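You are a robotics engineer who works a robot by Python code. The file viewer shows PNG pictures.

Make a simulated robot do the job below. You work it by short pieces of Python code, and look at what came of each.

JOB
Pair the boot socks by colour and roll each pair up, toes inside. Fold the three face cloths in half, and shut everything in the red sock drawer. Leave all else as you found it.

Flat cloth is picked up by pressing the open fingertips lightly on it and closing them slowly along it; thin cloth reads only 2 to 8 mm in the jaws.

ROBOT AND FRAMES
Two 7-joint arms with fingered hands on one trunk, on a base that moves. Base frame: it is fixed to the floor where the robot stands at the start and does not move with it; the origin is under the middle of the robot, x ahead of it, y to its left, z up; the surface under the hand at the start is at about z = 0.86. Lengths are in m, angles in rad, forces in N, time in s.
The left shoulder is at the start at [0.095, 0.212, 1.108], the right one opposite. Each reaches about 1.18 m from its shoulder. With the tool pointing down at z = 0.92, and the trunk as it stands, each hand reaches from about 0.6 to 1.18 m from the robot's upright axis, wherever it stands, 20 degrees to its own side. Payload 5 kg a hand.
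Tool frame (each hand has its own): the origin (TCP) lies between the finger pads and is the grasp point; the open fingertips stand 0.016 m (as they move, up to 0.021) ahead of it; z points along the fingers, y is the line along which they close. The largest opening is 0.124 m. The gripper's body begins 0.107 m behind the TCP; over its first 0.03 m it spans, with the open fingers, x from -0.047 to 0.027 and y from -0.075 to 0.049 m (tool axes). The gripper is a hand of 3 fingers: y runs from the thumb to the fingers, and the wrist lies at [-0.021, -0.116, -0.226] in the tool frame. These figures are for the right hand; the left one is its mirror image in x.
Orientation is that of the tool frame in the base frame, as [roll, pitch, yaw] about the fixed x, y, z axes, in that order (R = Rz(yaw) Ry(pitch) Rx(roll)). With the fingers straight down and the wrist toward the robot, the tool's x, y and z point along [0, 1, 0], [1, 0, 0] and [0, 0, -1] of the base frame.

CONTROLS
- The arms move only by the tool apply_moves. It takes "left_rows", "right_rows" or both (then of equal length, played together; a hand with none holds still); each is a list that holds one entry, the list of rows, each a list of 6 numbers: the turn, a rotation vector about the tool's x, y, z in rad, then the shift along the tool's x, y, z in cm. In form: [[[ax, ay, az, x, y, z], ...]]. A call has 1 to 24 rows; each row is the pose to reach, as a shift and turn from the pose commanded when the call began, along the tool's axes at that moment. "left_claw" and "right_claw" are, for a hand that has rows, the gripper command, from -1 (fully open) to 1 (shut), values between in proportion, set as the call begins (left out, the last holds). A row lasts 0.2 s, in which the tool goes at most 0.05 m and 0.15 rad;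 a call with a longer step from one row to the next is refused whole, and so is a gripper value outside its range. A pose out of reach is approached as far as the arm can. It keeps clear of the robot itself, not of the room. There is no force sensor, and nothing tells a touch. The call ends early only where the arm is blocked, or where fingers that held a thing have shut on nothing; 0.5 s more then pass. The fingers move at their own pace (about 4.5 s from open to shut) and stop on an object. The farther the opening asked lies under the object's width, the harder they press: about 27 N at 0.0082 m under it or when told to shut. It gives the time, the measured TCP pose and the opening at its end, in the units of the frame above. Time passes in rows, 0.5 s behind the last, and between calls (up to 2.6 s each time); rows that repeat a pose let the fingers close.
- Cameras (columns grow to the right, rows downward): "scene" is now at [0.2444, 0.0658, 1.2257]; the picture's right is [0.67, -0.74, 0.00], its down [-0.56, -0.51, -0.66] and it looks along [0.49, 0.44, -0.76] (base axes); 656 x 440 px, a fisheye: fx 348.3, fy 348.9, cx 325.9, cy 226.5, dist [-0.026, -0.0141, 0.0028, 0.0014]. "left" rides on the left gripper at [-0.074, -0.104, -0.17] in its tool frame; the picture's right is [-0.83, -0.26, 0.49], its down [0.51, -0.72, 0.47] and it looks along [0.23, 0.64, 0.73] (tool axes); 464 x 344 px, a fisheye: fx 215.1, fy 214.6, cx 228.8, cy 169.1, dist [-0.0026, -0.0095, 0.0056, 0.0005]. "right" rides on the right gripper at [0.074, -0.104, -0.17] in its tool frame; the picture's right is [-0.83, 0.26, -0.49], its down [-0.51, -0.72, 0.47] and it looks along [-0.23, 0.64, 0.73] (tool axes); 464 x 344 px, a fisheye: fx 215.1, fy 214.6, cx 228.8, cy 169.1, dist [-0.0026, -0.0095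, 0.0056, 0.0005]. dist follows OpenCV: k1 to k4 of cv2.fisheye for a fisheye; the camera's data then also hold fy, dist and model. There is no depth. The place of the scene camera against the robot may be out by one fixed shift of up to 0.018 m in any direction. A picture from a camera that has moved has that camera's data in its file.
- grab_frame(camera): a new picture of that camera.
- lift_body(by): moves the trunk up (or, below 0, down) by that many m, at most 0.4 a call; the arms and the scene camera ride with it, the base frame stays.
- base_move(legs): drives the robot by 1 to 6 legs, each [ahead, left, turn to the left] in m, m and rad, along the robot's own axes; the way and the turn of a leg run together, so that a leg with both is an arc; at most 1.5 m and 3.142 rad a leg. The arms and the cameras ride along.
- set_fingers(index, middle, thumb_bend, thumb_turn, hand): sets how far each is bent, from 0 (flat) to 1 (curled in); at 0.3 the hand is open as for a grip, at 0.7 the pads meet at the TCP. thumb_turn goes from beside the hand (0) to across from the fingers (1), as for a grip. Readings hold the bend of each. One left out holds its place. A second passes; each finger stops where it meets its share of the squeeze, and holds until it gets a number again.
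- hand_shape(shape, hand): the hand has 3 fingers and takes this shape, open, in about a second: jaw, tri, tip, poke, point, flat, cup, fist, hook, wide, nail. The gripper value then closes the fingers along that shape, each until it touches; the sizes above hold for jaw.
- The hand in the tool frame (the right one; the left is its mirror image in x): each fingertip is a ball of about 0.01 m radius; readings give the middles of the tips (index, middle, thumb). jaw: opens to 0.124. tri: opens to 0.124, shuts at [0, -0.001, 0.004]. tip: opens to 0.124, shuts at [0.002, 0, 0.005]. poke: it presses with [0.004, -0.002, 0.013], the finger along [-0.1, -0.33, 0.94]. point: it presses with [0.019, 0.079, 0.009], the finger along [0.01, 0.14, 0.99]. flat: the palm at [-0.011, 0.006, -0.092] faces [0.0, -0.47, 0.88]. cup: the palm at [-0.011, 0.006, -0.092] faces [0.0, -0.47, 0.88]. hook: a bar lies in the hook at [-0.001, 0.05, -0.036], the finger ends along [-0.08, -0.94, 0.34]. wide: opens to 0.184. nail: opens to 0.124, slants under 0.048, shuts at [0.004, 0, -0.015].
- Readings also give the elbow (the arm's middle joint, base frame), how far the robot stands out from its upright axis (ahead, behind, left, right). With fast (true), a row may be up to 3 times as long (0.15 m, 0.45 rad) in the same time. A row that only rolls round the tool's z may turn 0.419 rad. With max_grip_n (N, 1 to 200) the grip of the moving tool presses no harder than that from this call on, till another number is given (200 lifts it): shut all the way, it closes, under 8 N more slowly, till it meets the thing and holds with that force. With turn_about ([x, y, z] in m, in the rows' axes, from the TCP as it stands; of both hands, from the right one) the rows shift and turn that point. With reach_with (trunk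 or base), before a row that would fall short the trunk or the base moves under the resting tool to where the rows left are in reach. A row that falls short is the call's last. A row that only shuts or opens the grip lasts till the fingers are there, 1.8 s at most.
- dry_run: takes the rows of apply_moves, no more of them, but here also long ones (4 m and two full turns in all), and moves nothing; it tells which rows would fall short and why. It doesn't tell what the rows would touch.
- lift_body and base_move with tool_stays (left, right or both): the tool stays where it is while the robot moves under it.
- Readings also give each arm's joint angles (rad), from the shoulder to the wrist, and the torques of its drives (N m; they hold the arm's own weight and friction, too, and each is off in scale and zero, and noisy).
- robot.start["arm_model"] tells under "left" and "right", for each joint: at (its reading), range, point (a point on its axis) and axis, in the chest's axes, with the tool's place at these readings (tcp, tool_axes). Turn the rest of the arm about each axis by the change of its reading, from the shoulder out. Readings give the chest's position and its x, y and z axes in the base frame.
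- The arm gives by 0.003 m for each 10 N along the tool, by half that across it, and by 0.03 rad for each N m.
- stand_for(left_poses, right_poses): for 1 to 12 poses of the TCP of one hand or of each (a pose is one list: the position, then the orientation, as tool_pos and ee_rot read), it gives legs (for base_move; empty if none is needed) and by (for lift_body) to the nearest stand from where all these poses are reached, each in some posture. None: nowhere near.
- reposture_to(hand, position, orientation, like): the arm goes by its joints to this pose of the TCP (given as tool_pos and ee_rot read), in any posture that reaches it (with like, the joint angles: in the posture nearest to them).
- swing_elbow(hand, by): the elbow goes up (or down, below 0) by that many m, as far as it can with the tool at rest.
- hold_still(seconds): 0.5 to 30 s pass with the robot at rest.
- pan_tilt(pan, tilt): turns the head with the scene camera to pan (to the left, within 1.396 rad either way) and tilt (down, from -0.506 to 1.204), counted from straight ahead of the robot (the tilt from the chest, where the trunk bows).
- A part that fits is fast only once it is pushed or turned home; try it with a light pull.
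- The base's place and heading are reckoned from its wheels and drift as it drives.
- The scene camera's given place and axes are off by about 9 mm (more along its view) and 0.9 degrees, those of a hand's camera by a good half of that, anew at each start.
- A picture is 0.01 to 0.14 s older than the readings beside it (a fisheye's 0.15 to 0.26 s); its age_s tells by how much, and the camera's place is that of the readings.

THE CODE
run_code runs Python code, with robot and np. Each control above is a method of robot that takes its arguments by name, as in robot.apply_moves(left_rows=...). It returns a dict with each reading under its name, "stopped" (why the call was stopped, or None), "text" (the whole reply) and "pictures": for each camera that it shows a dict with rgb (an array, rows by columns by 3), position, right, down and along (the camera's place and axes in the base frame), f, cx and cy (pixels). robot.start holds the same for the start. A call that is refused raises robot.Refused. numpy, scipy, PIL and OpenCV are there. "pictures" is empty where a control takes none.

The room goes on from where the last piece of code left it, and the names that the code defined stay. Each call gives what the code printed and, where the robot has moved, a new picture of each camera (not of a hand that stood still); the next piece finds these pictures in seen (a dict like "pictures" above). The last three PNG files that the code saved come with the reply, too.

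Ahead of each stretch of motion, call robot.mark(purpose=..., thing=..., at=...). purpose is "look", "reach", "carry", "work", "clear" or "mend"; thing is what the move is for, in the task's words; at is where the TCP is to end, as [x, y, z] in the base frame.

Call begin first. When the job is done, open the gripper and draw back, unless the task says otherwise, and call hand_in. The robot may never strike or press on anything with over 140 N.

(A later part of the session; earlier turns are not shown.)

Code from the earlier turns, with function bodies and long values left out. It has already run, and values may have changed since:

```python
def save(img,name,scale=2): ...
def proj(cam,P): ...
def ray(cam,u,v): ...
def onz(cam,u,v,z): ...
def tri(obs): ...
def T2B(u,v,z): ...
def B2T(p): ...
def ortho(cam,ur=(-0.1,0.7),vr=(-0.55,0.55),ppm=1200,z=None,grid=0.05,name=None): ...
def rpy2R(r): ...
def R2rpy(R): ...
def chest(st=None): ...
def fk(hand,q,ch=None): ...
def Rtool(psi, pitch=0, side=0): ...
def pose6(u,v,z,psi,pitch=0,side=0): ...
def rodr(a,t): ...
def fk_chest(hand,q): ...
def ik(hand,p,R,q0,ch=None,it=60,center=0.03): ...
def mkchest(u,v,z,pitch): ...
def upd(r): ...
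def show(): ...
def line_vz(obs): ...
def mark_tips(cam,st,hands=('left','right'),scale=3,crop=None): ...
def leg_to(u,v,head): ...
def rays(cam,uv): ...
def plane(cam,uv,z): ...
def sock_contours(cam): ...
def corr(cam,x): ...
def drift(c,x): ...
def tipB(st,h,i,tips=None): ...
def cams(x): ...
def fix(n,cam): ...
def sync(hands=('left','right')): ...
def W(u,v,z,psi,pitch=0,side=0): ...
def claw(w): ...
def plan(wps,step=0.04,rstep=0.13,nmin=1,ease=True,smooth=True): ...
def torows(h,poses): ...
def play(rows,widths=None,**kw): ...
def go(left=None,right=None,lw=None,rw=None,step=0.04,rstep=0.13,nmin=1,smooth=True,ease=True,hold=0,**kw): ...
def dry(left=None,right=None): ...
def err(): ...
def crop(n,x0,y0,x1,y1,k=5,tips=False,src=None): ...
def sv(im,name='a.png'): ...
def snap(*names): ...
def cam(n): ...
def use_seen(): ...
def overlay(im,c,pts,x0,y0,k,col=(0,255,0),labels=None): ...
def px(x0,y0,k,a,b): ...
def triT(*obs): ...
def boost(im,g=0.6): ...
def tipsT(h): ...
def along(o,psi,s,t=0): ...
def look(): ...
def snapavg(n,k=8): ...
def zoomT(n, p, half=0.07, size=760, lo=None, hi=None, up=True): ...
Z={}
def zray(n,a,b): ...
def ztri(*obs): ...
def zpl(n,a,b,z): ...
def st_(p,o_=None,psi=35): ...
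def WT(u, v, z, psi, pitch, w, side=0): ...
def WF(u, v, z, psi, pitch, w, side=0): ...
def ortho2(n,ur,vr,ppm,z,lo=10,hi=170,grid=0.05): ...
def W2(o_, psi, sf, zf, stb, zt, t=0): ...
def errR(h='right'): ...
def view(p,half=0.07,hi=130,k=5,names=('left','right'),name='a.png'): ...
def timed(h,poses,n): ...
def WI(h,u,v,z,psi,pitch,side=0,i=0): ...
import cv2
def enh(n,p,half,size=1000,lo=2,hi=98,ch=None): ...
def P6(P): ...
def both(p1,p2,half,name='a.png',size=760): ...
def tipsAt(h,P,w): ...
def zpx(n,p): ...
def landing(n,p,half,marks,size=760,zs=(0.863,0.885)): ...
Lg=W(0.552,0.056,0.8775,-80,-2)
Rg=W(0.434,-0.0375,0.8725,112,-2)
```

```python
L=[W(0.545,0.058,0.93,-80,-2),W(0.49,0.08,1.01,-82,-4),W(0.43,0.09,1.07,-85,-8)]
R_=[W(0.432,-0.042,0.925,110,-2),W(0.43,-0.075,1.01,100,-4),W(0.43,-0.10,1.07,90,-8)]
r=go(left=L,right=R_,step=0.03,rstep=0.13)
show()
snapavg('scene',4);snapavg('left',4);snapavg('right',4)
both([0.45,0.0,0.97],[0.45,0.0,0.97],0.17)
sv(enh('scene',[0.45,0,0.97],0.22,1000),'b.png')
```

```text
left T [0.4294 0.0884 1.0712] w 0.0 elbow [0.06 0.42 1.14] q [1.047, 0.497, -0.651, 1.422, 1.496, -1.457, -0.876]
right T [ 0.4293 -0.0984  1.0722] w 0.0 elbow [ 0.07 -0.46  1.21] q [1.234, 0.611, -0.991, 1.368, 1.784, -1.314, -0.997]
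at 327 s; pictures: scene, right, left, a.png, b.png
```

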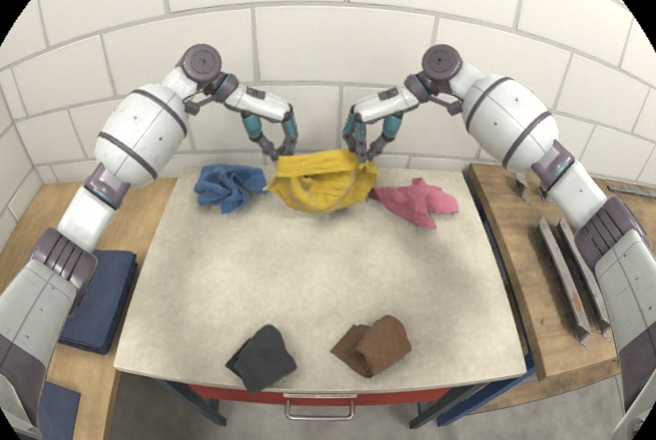

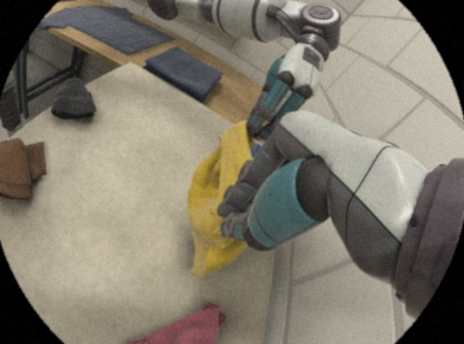

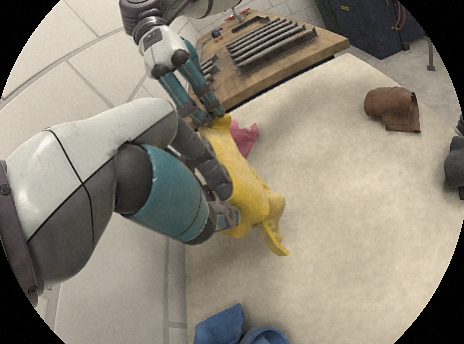

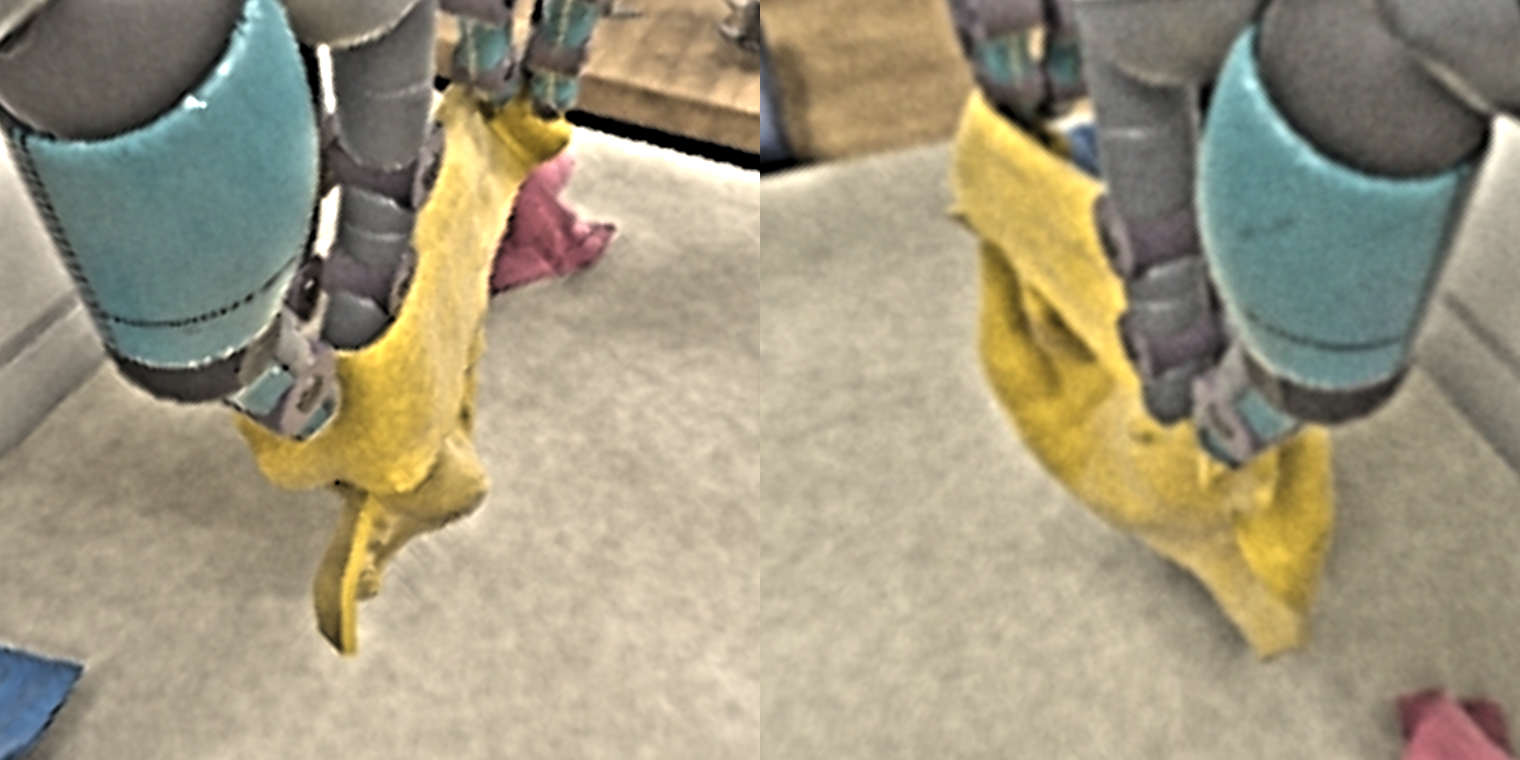

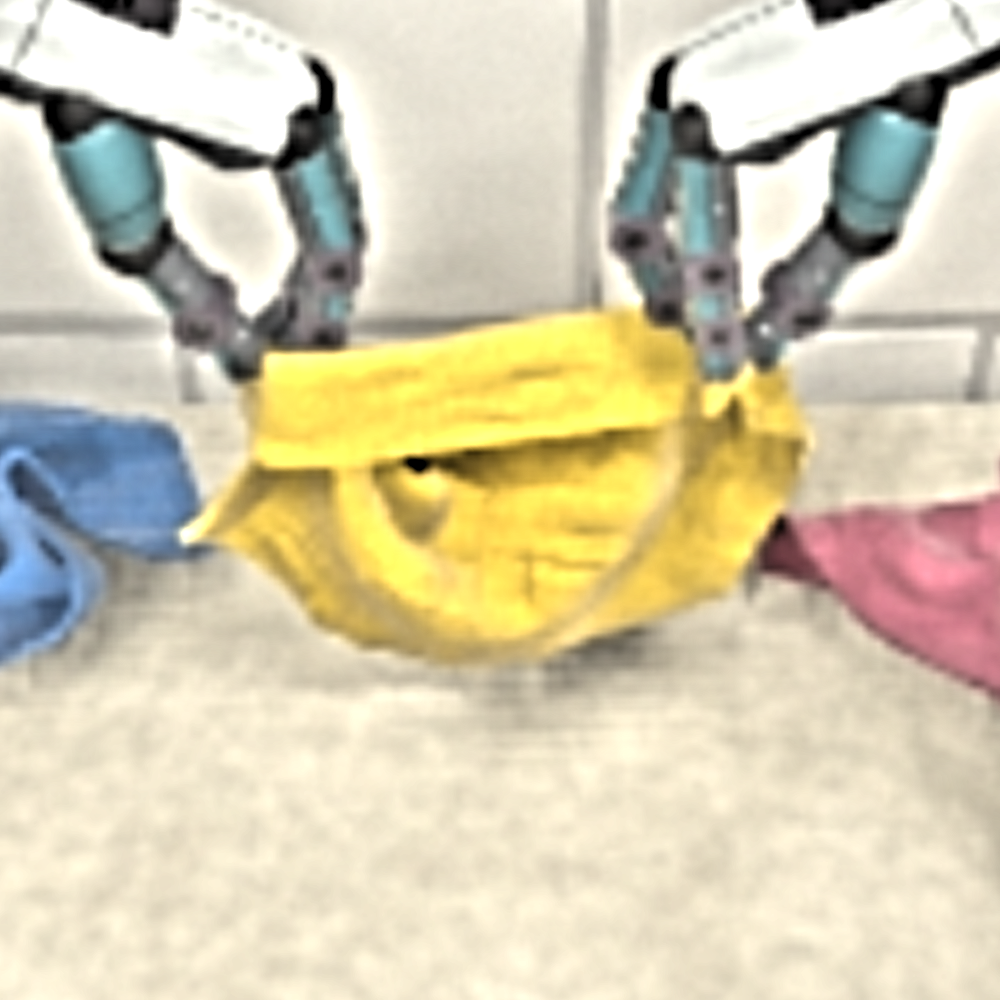

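```python
robot.mark(purpose='work',thing='yellow face cloth',at=list(T2B(0.46,-0.095,1.17)))
r=go(left=[W(0.46,0.086,1.17,-85,-8)],right=[W(0.46,-0.095,1.17,90,-8)],step=0.035,rstep=0.13)
show()
snapavg('scene',4);snapavg('left',4);snapavg('right',4)
both([0.46,0.0,1.03],[0.46,0.0,1.03],0.17)
sv(enh('scene',[0.46,0,1.05],0.22,1000),'b.png')
```

```text
left T [0.4598 0.0858 1.169 ] w 0.0 elbow [0.1  0.4  1.19] q [1.213, 0.456, -0.653, 1.328, 1.536, -1.548, -0.833]
right T [ 0.4604 -0.0945  1.1702] w 0.0 elbow [ 0.11 -0.44  1.26] q [1.381, 0.557, -0.977, 1.269, 1.82, -1.417, -0.955]
at 330 s; pictures: scene, right, left, a.png, b.png
```

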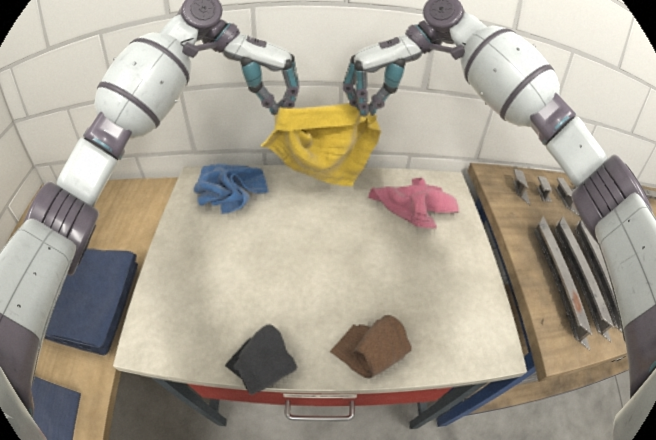

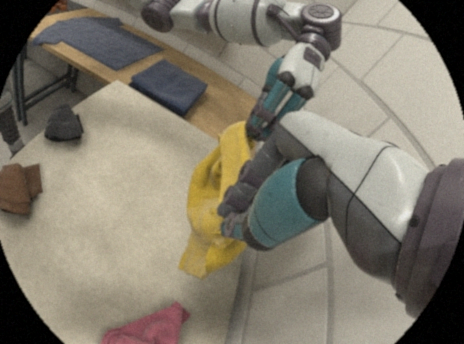

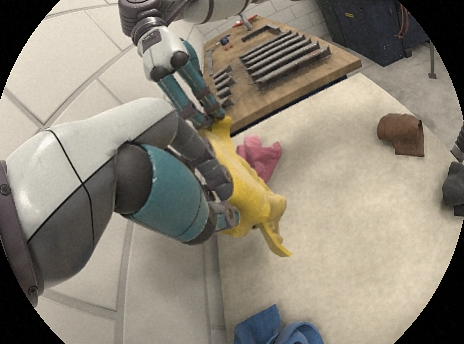

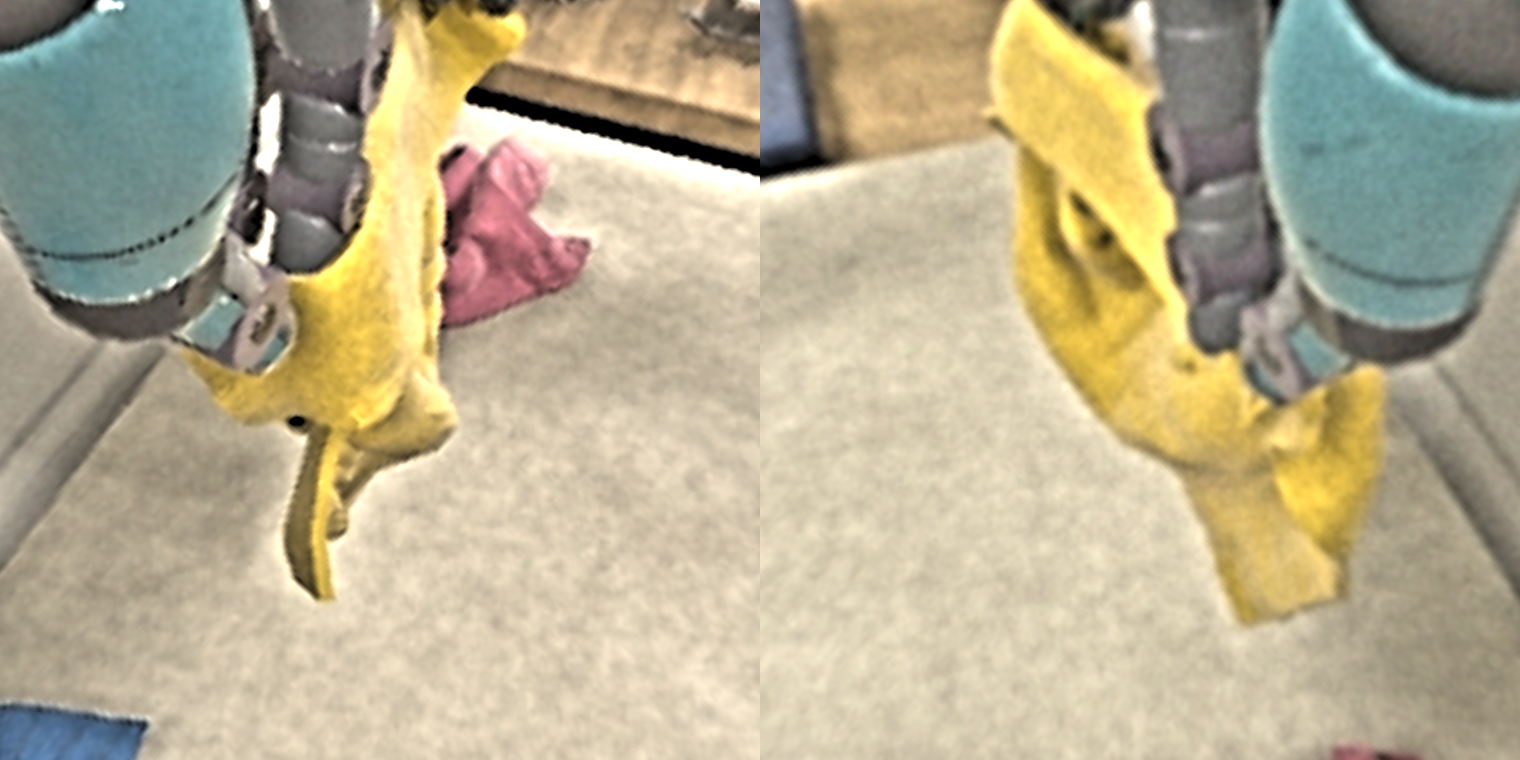

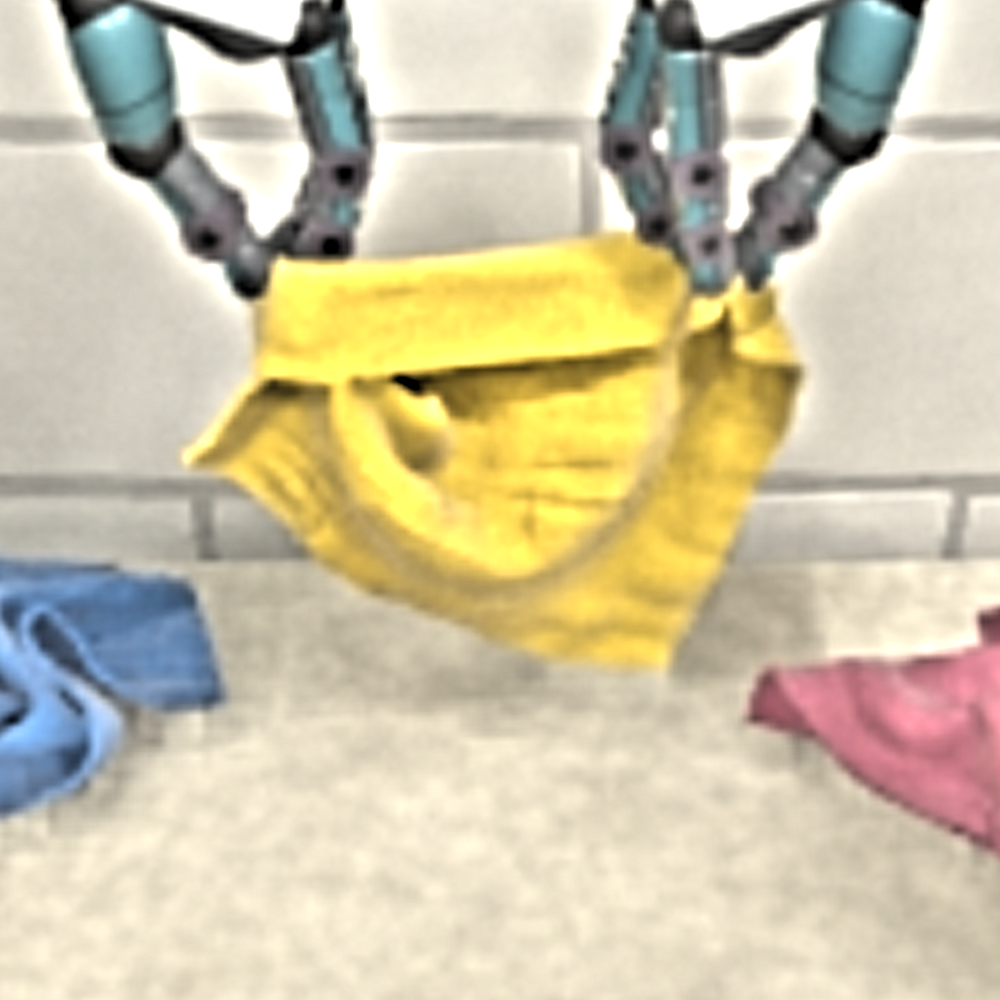

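```python
robot.mark(purpose='mend',thing='yellow face cloth',at=list(T2B(0.40,0.19,1.14)))
L=[W(0.44,0.088,1.185,-85,-8),W(0.42,0.09,1.20,-85,-8),W(0.40,0.19,1.17,-80,-15)]
R_=[W(0.44,-0.085,1.185,90,-8),W(0.42,-0.07,1.20,90,-8),W(0.40,-0.05,1.22,90,-8)]
r=play({'left':timed('left',L,[3,3,5]),'right':timed('right',R_,[3,3,5])},{'left':0.04})
show()
```

```text
left T [0.3998 0.1906 1.1707] w 0.0405 elbow [0.02 0.49 1.16] q [1.021, 0.672, -0.485, 1.546, 1.67, -1.496, -0.812]
right T [ 0.399  -0.049   1.2207] w 0.0 elbow [ 0.1  -0.46  1.27] q [1.4, 0.595, -0.979, 1.496, 1.817, -1.382, -0.747]
at 334 s; pictures: scene, right, left
```

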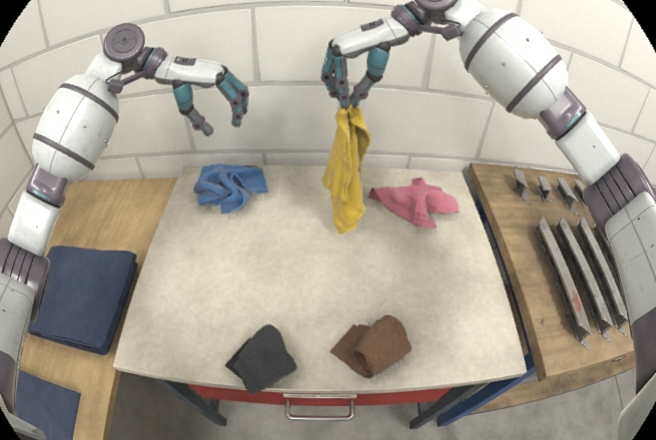

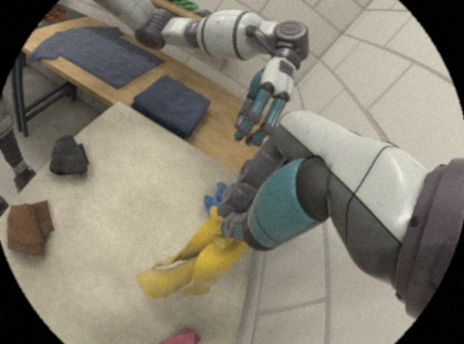

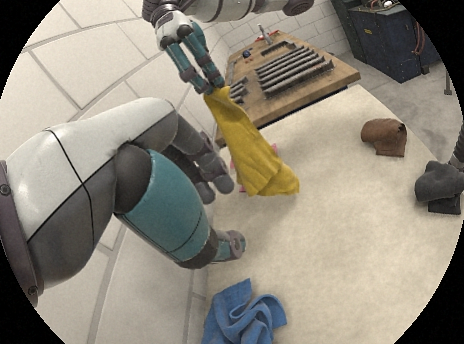

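```python
snapavg('scene',4);snapavg('left',4);snapavg('right',4)
both([0.40,-0.03,1.05],[0.40,-0.03,1.05],0.2)
sv(enh('scene',[0.40,-0.03,1.05],0.22,1000),'b.png')
```

```text
at 343 s; pictures: a.png, b.png
```

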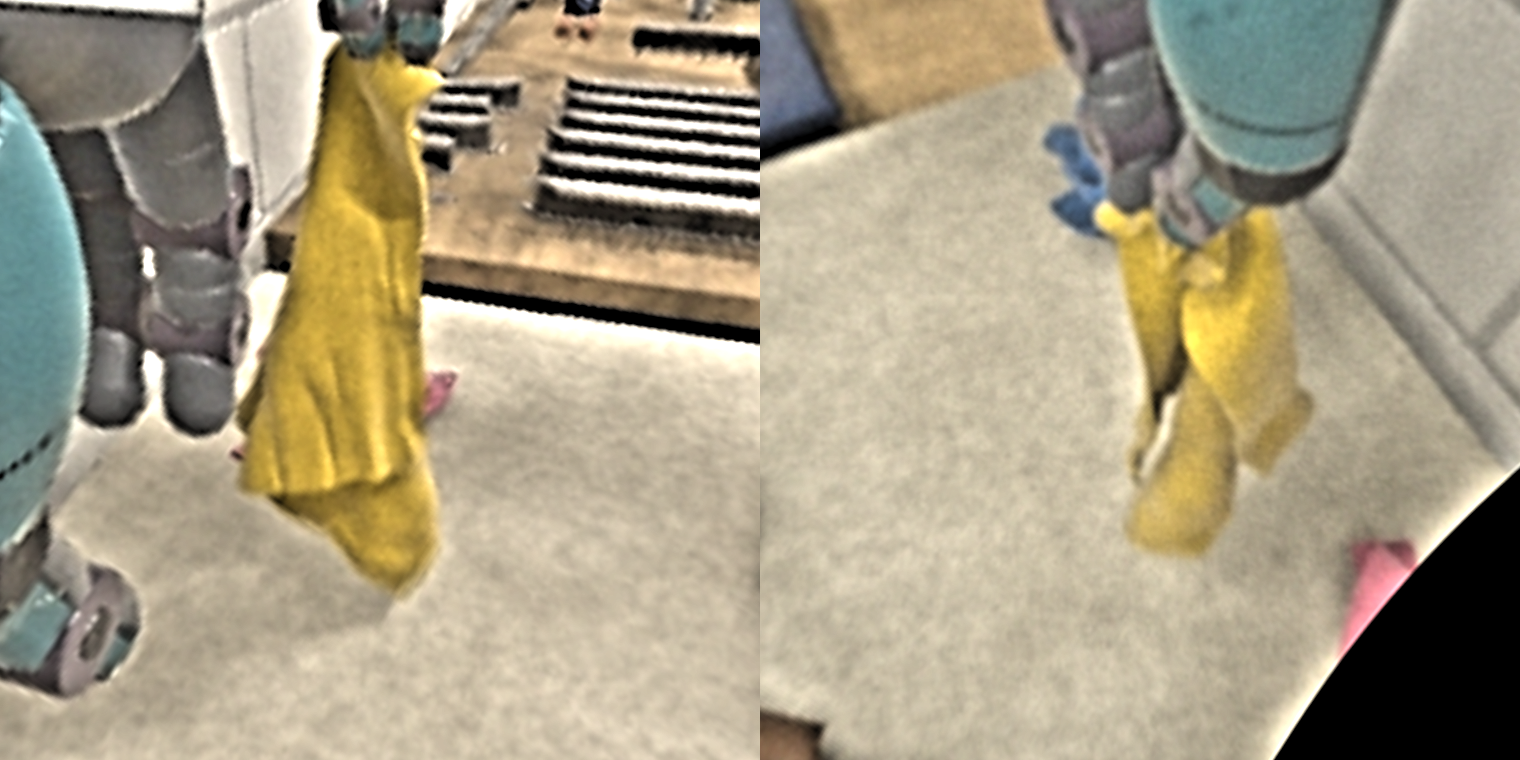

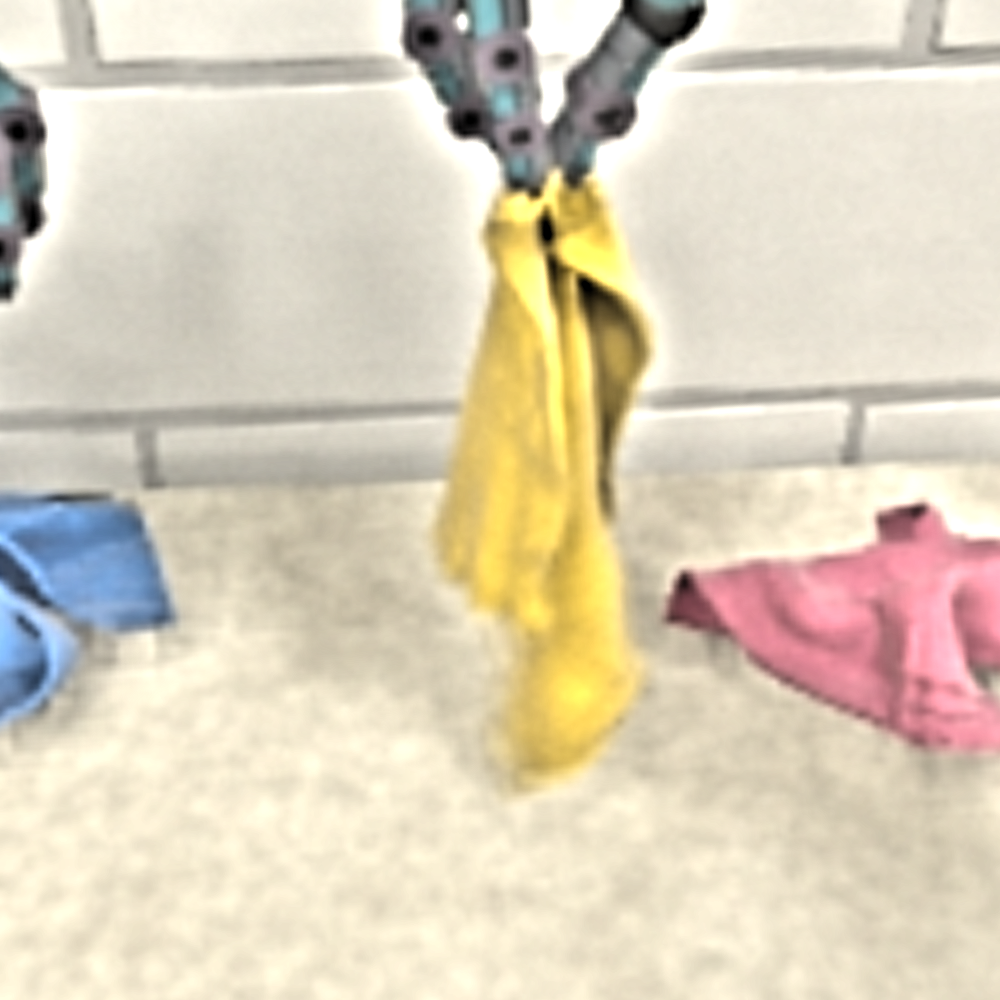

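```python
print('B',ztri(('left',398,478),('scene',537,630),('right',375,478)))
print('B l+s',ztri(('left',398,478),('scene',537,630)), 'l+r',ztri(('left',398,478),('right',375,478)))
print('back of pleat',ztri(('left',243,488),('scene',440,555)))
print('C',ztri(('left',400,595),('scene',520,788)))
snapavg('scene',16);snapavg('left',16);snapavg('right',16)
p=[0.39,-0.03,0.98]
sv(np.hstack([enh('left',p,0.09,620),enh('scene',p,0.09,620),enh('right',p,0.09,620)]))
for n in ('left','scene','right'): print(B2T(cam(n)['position']))
```

```text
B (array([ 0.391, -0.048,  0.971]), [0.0039, 0.006, 0.0075])
B l+s (array([ 0.395, -0.046,  0.972]), [0.003, 0.003]) l+r (array([ 0.39 , -0.05 ,  0.965]), [0.0043, 0.0043])
back of pleat (array([ 0.473, -0.007,  0.967]), [0.0076, 0.0076])
C (array([ 0.389, -0.039,  0.874]), [0.0002, 0.0002])
[0.30351204 0.31800439 1.30627772]
[-0.18013203  0.00483312  1.51395445]
[ 0.32342749 -0.177333    1.38011957]
at 343 s; pictures: a.png
```

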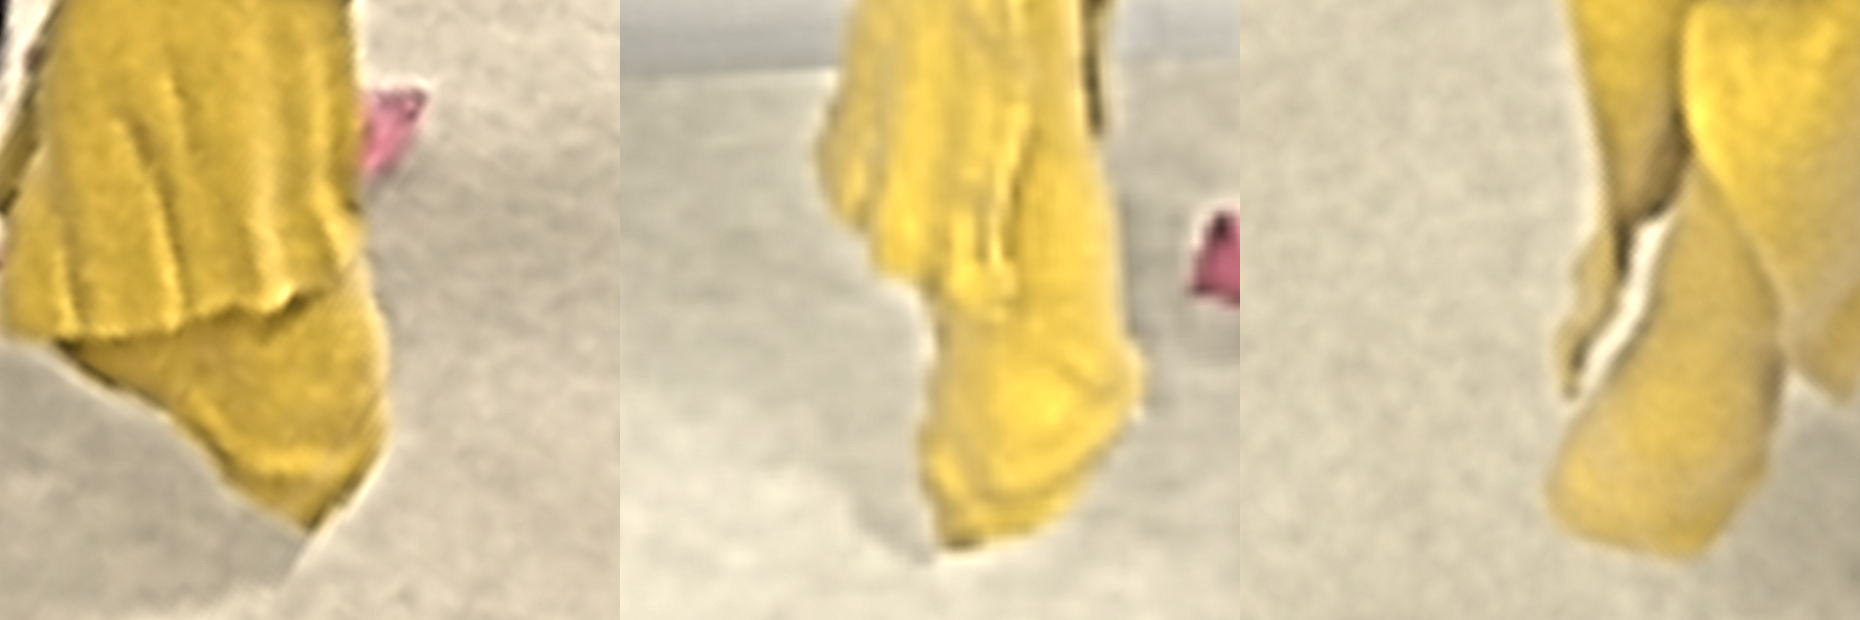

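```python
robot.mark(purpose='work',thing='yellow face cloth',at=list(T2B(0.32,-0.18,0.93)))
R_=[W(0.37,0.03,1.23,76,-8),W(0.345,0.075,1.215,66,-8),W(0.335,0.04,1.12,66,-10),W(0.325,-0.06,1.01,70,-14),W(0.32,-0.18,0.935,75,-15)]
L=[W(0.37,0.25,1.16,-82,-12),W(0.35,0.28,1.13,-84,-10),W(0.34,0.27,1.08,-86,-8),W(0.33,0.21,1.02,-88,-5),W(0.32,0.12,0.97,-90,-2)]
d=dry(left=L,right=R_)
r=go(left=L,right=R_,lw=0.035,step=0.025,rstep=0.13)
show()
snapavg('scene',4);snapavg('left',6);snapavg('right',6)
both([0.34,0.04,0.87],[0.34,0.0,0.87],0.13)
sv(ortho2('scene',(0.1,0.6),(-0.35,0.35),1800,0.87,10,240),'b.png')
```

```text
every row is in reach
left fingertips at the last pose, as now bent (base frame): [[0.771, 0.559, 0.966], [0.795, 0.566, 0.966], [0.759, 0.618, 0.965]]
right fingertips at the last pose, as now bent (base frame): [[0.861, 0.311, 0.932], [0.884, 0.317, 0.933], [0.872, 0.297, 0.929]]
left T [0.3203 0.1196 0.9704] w 0.0333 elbow [-0.02  0.47  1.09] q [0.824, 0.627, -0.667, 1.677, 1.442, -1.442, -0.901]
right T [ 0.3204 -0.18    0.9357] w 0.0 elbow [-0.08 -0.58  1.17] q [0.899, 0.948, -1.012, 1.696, 1.838, -0.85, -0.976]
at 349 s; pictures: scene, right, left, a.png, b.png
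```

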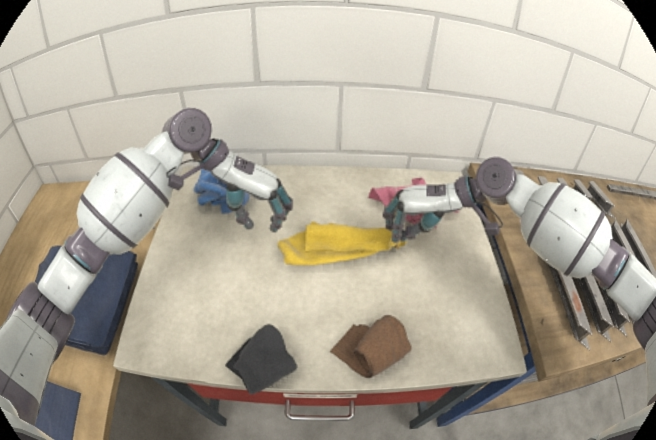

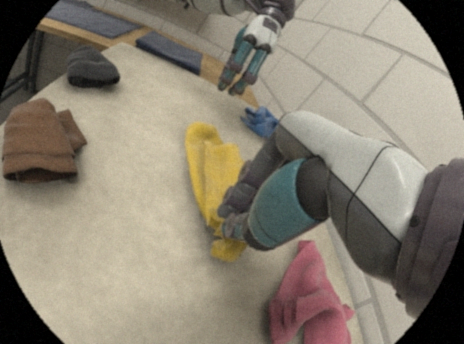

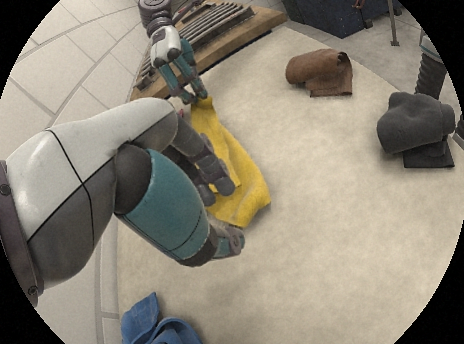

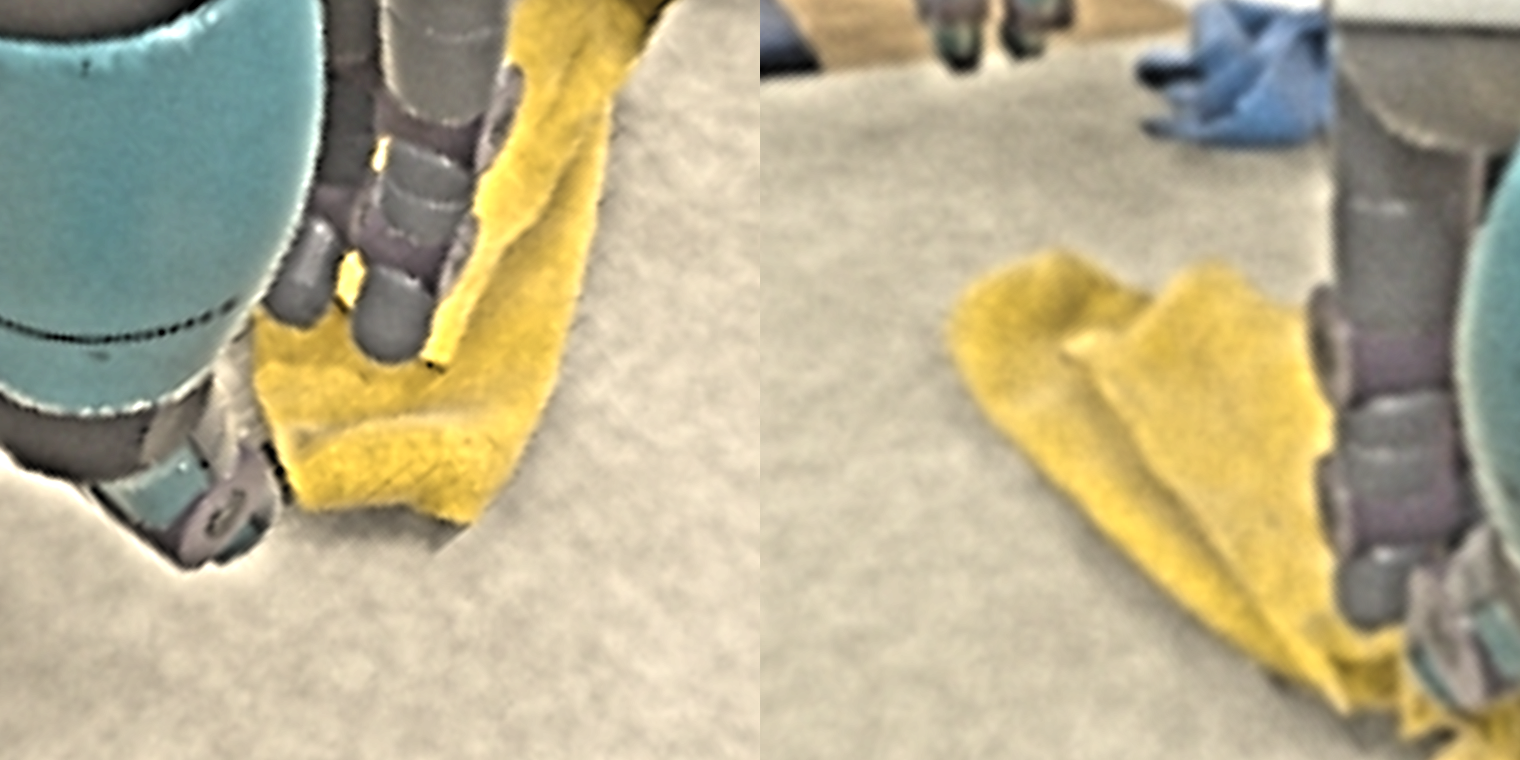

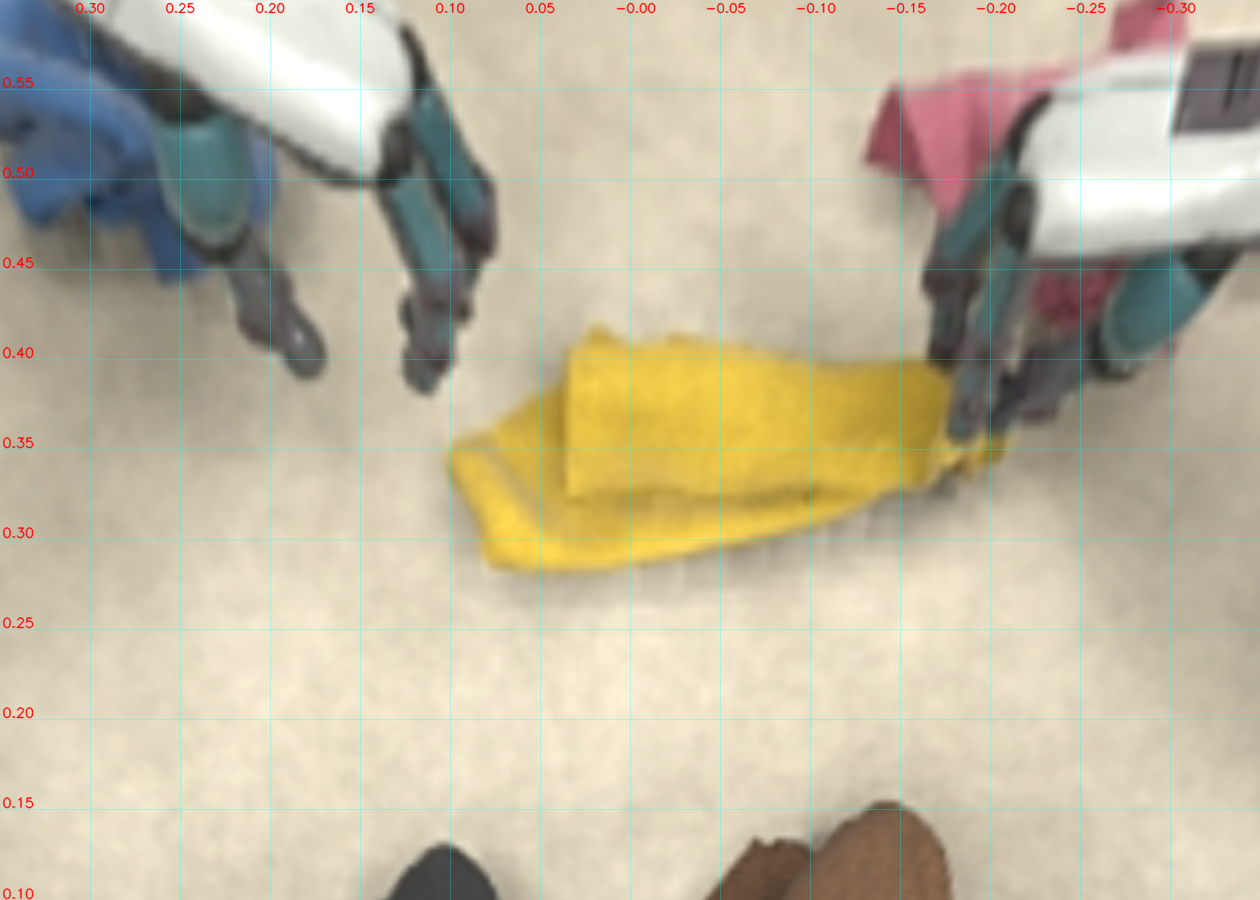

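```python
print(ztri(('left',445,368),('right',303,348)))
c=cam('scene'); 
def sray(u,v,z):
    o=cam('scene')['position'];d=T2B(u,v,z)-o;return o,d/np.linalg.norm(d)
def tri_rays(rs):
    A=np.zeros((3,3));b=np.zeros(3)
    for c,d in rs:M=np.eye(3)-np.outer(d,d);A+=M;b+=M@c
    p=np.linalg.solve(A,b);return B2T(p).round(3),[round(float(np.linalg.norm(np.cross(p-c,d))),4) for c,d in rs]
print(tri_rays([zray('left',445,368),zray('right',303,348),sray(0.323,0.035,0.87)]))
print(tri_rays([zray('left',445,368),sray(0.323,0.035,0.87)]))
```

```text
(array([0.322, 0.027, 0.872]), [0.0002, 0.0002])
(array([0.322, 0.031, 0.872]), [0.0032, 0.0024, 0.004])
(array([0.318, 0.034, 0.879]), [0.0019, 0.0019])
at 349 s; pictures: none, as the robot has not moved
```

```python
Lg=W(0.339,-0.011,0.879,-90,-2)
robot.mark(purpose='reach',thing='yellow face cloth',at=list(T2B(0.339,-0.011,0.879)))
r=go(left=[W(0.334,0.02,0.94,-90,-2),W(0.339,-0.011,0.905,-90,-2),Lg],step=0.02)
show(); print(tipsT('left'))
snapavg('left',4);snapavg('right',4)
both([0.34,0.0,0.87],[0.34,0.0,0.87],0.07)
```

```text
left T [ 0.3387 -0.012   0.8828] w 0.0337 elbow [0.01 0.37 1.05] q [0.826, 0.403, -0.796, 1.499, 1.276, -1.316, -0.901]
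right T [ 0.3189 -0.1803  0.9356] w 0.0 elbow [-0.08 -0.58  1.17] q [0.897, 0.948, -1.014, 1.695, 1.84, -0.85, -0.977]
[array([ 0.3301, -0.039 ,  0.8786]), array([ 0.3549, -0.0391,  0.8797]), array([0.3389, 0.0159, 0.8779])]
at 352 s; pictures: scene, left, a.png
```

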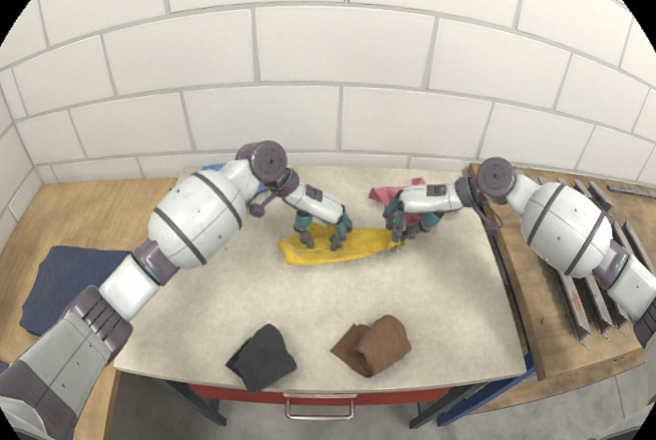

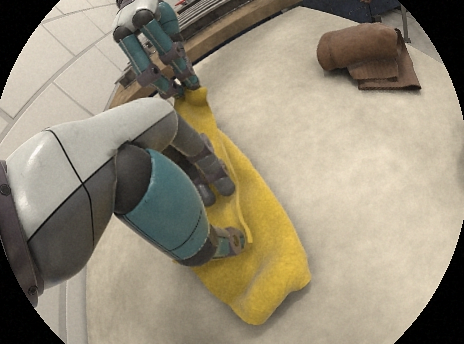

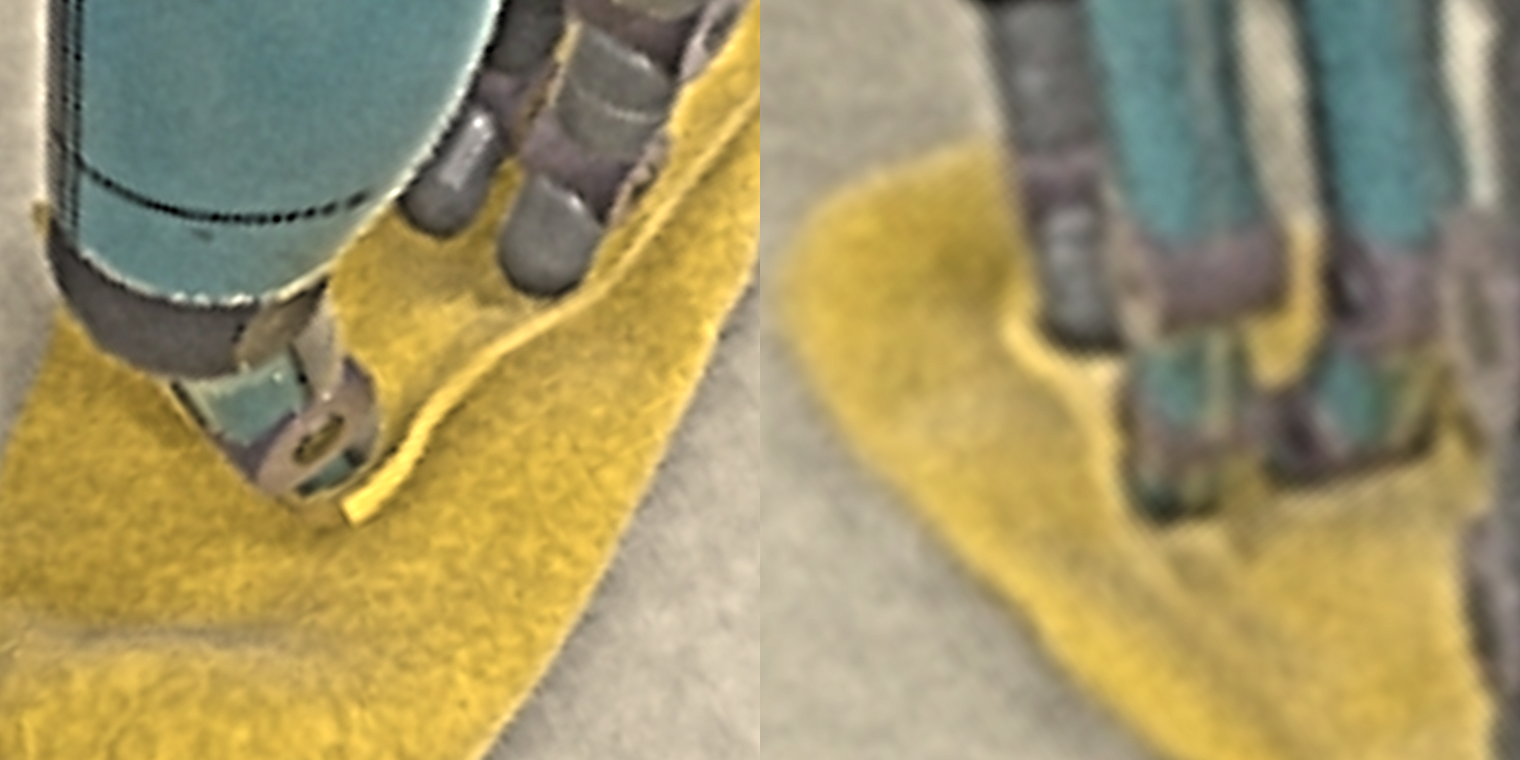

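```python
robot.mark(purpose='work',thing='yellow face cloth',at=list(T2B(0.339,-0.005,0.94)))
r=play({'left':timed('left',[W(0.339,-0.011,0.881,-90,-2),W(0.339,-0.011,0.8825,-90,-2),W(0.339,-0.011,0.8825,-90,-2),W(0.339,-0.008,0.94,-90,-2)],[1,4,4,4])},{'left':0})
show(); print(tipsT('left'))
snapavg('scene',4);snapavg('left',4);snapavg('right',4)
both([0.34,0.0,0.9],[0.34,0.0,0.9],0.09)
sv(enh('scene',[0.34,-0.05,0.9],0.2,1000),'b.png')
```

```text
left T [ 0.3385 -0.0084  0.9402] w 0.0 elbow [0.02 0.38 1.06] q [0.873, 0.422, -0.773, 1.571, 1.299, -1.382, -0.826]
right T [ 0.3199 -0.1801  0.9355] w 0.0 elbow [-0.08 -0.58  1.17] q [0.899, 0.948, -1.012, 1.696, 1.84, -0.85, -0.977]
[array([ 0.3295, -0.0136,  0.9341]), array([ 0.3543, -0.0149,  0.9375]), array([0.3399, 0.0035, 0.9355])]
at 355 s; pictures: scene, left, a.png, b.png
```

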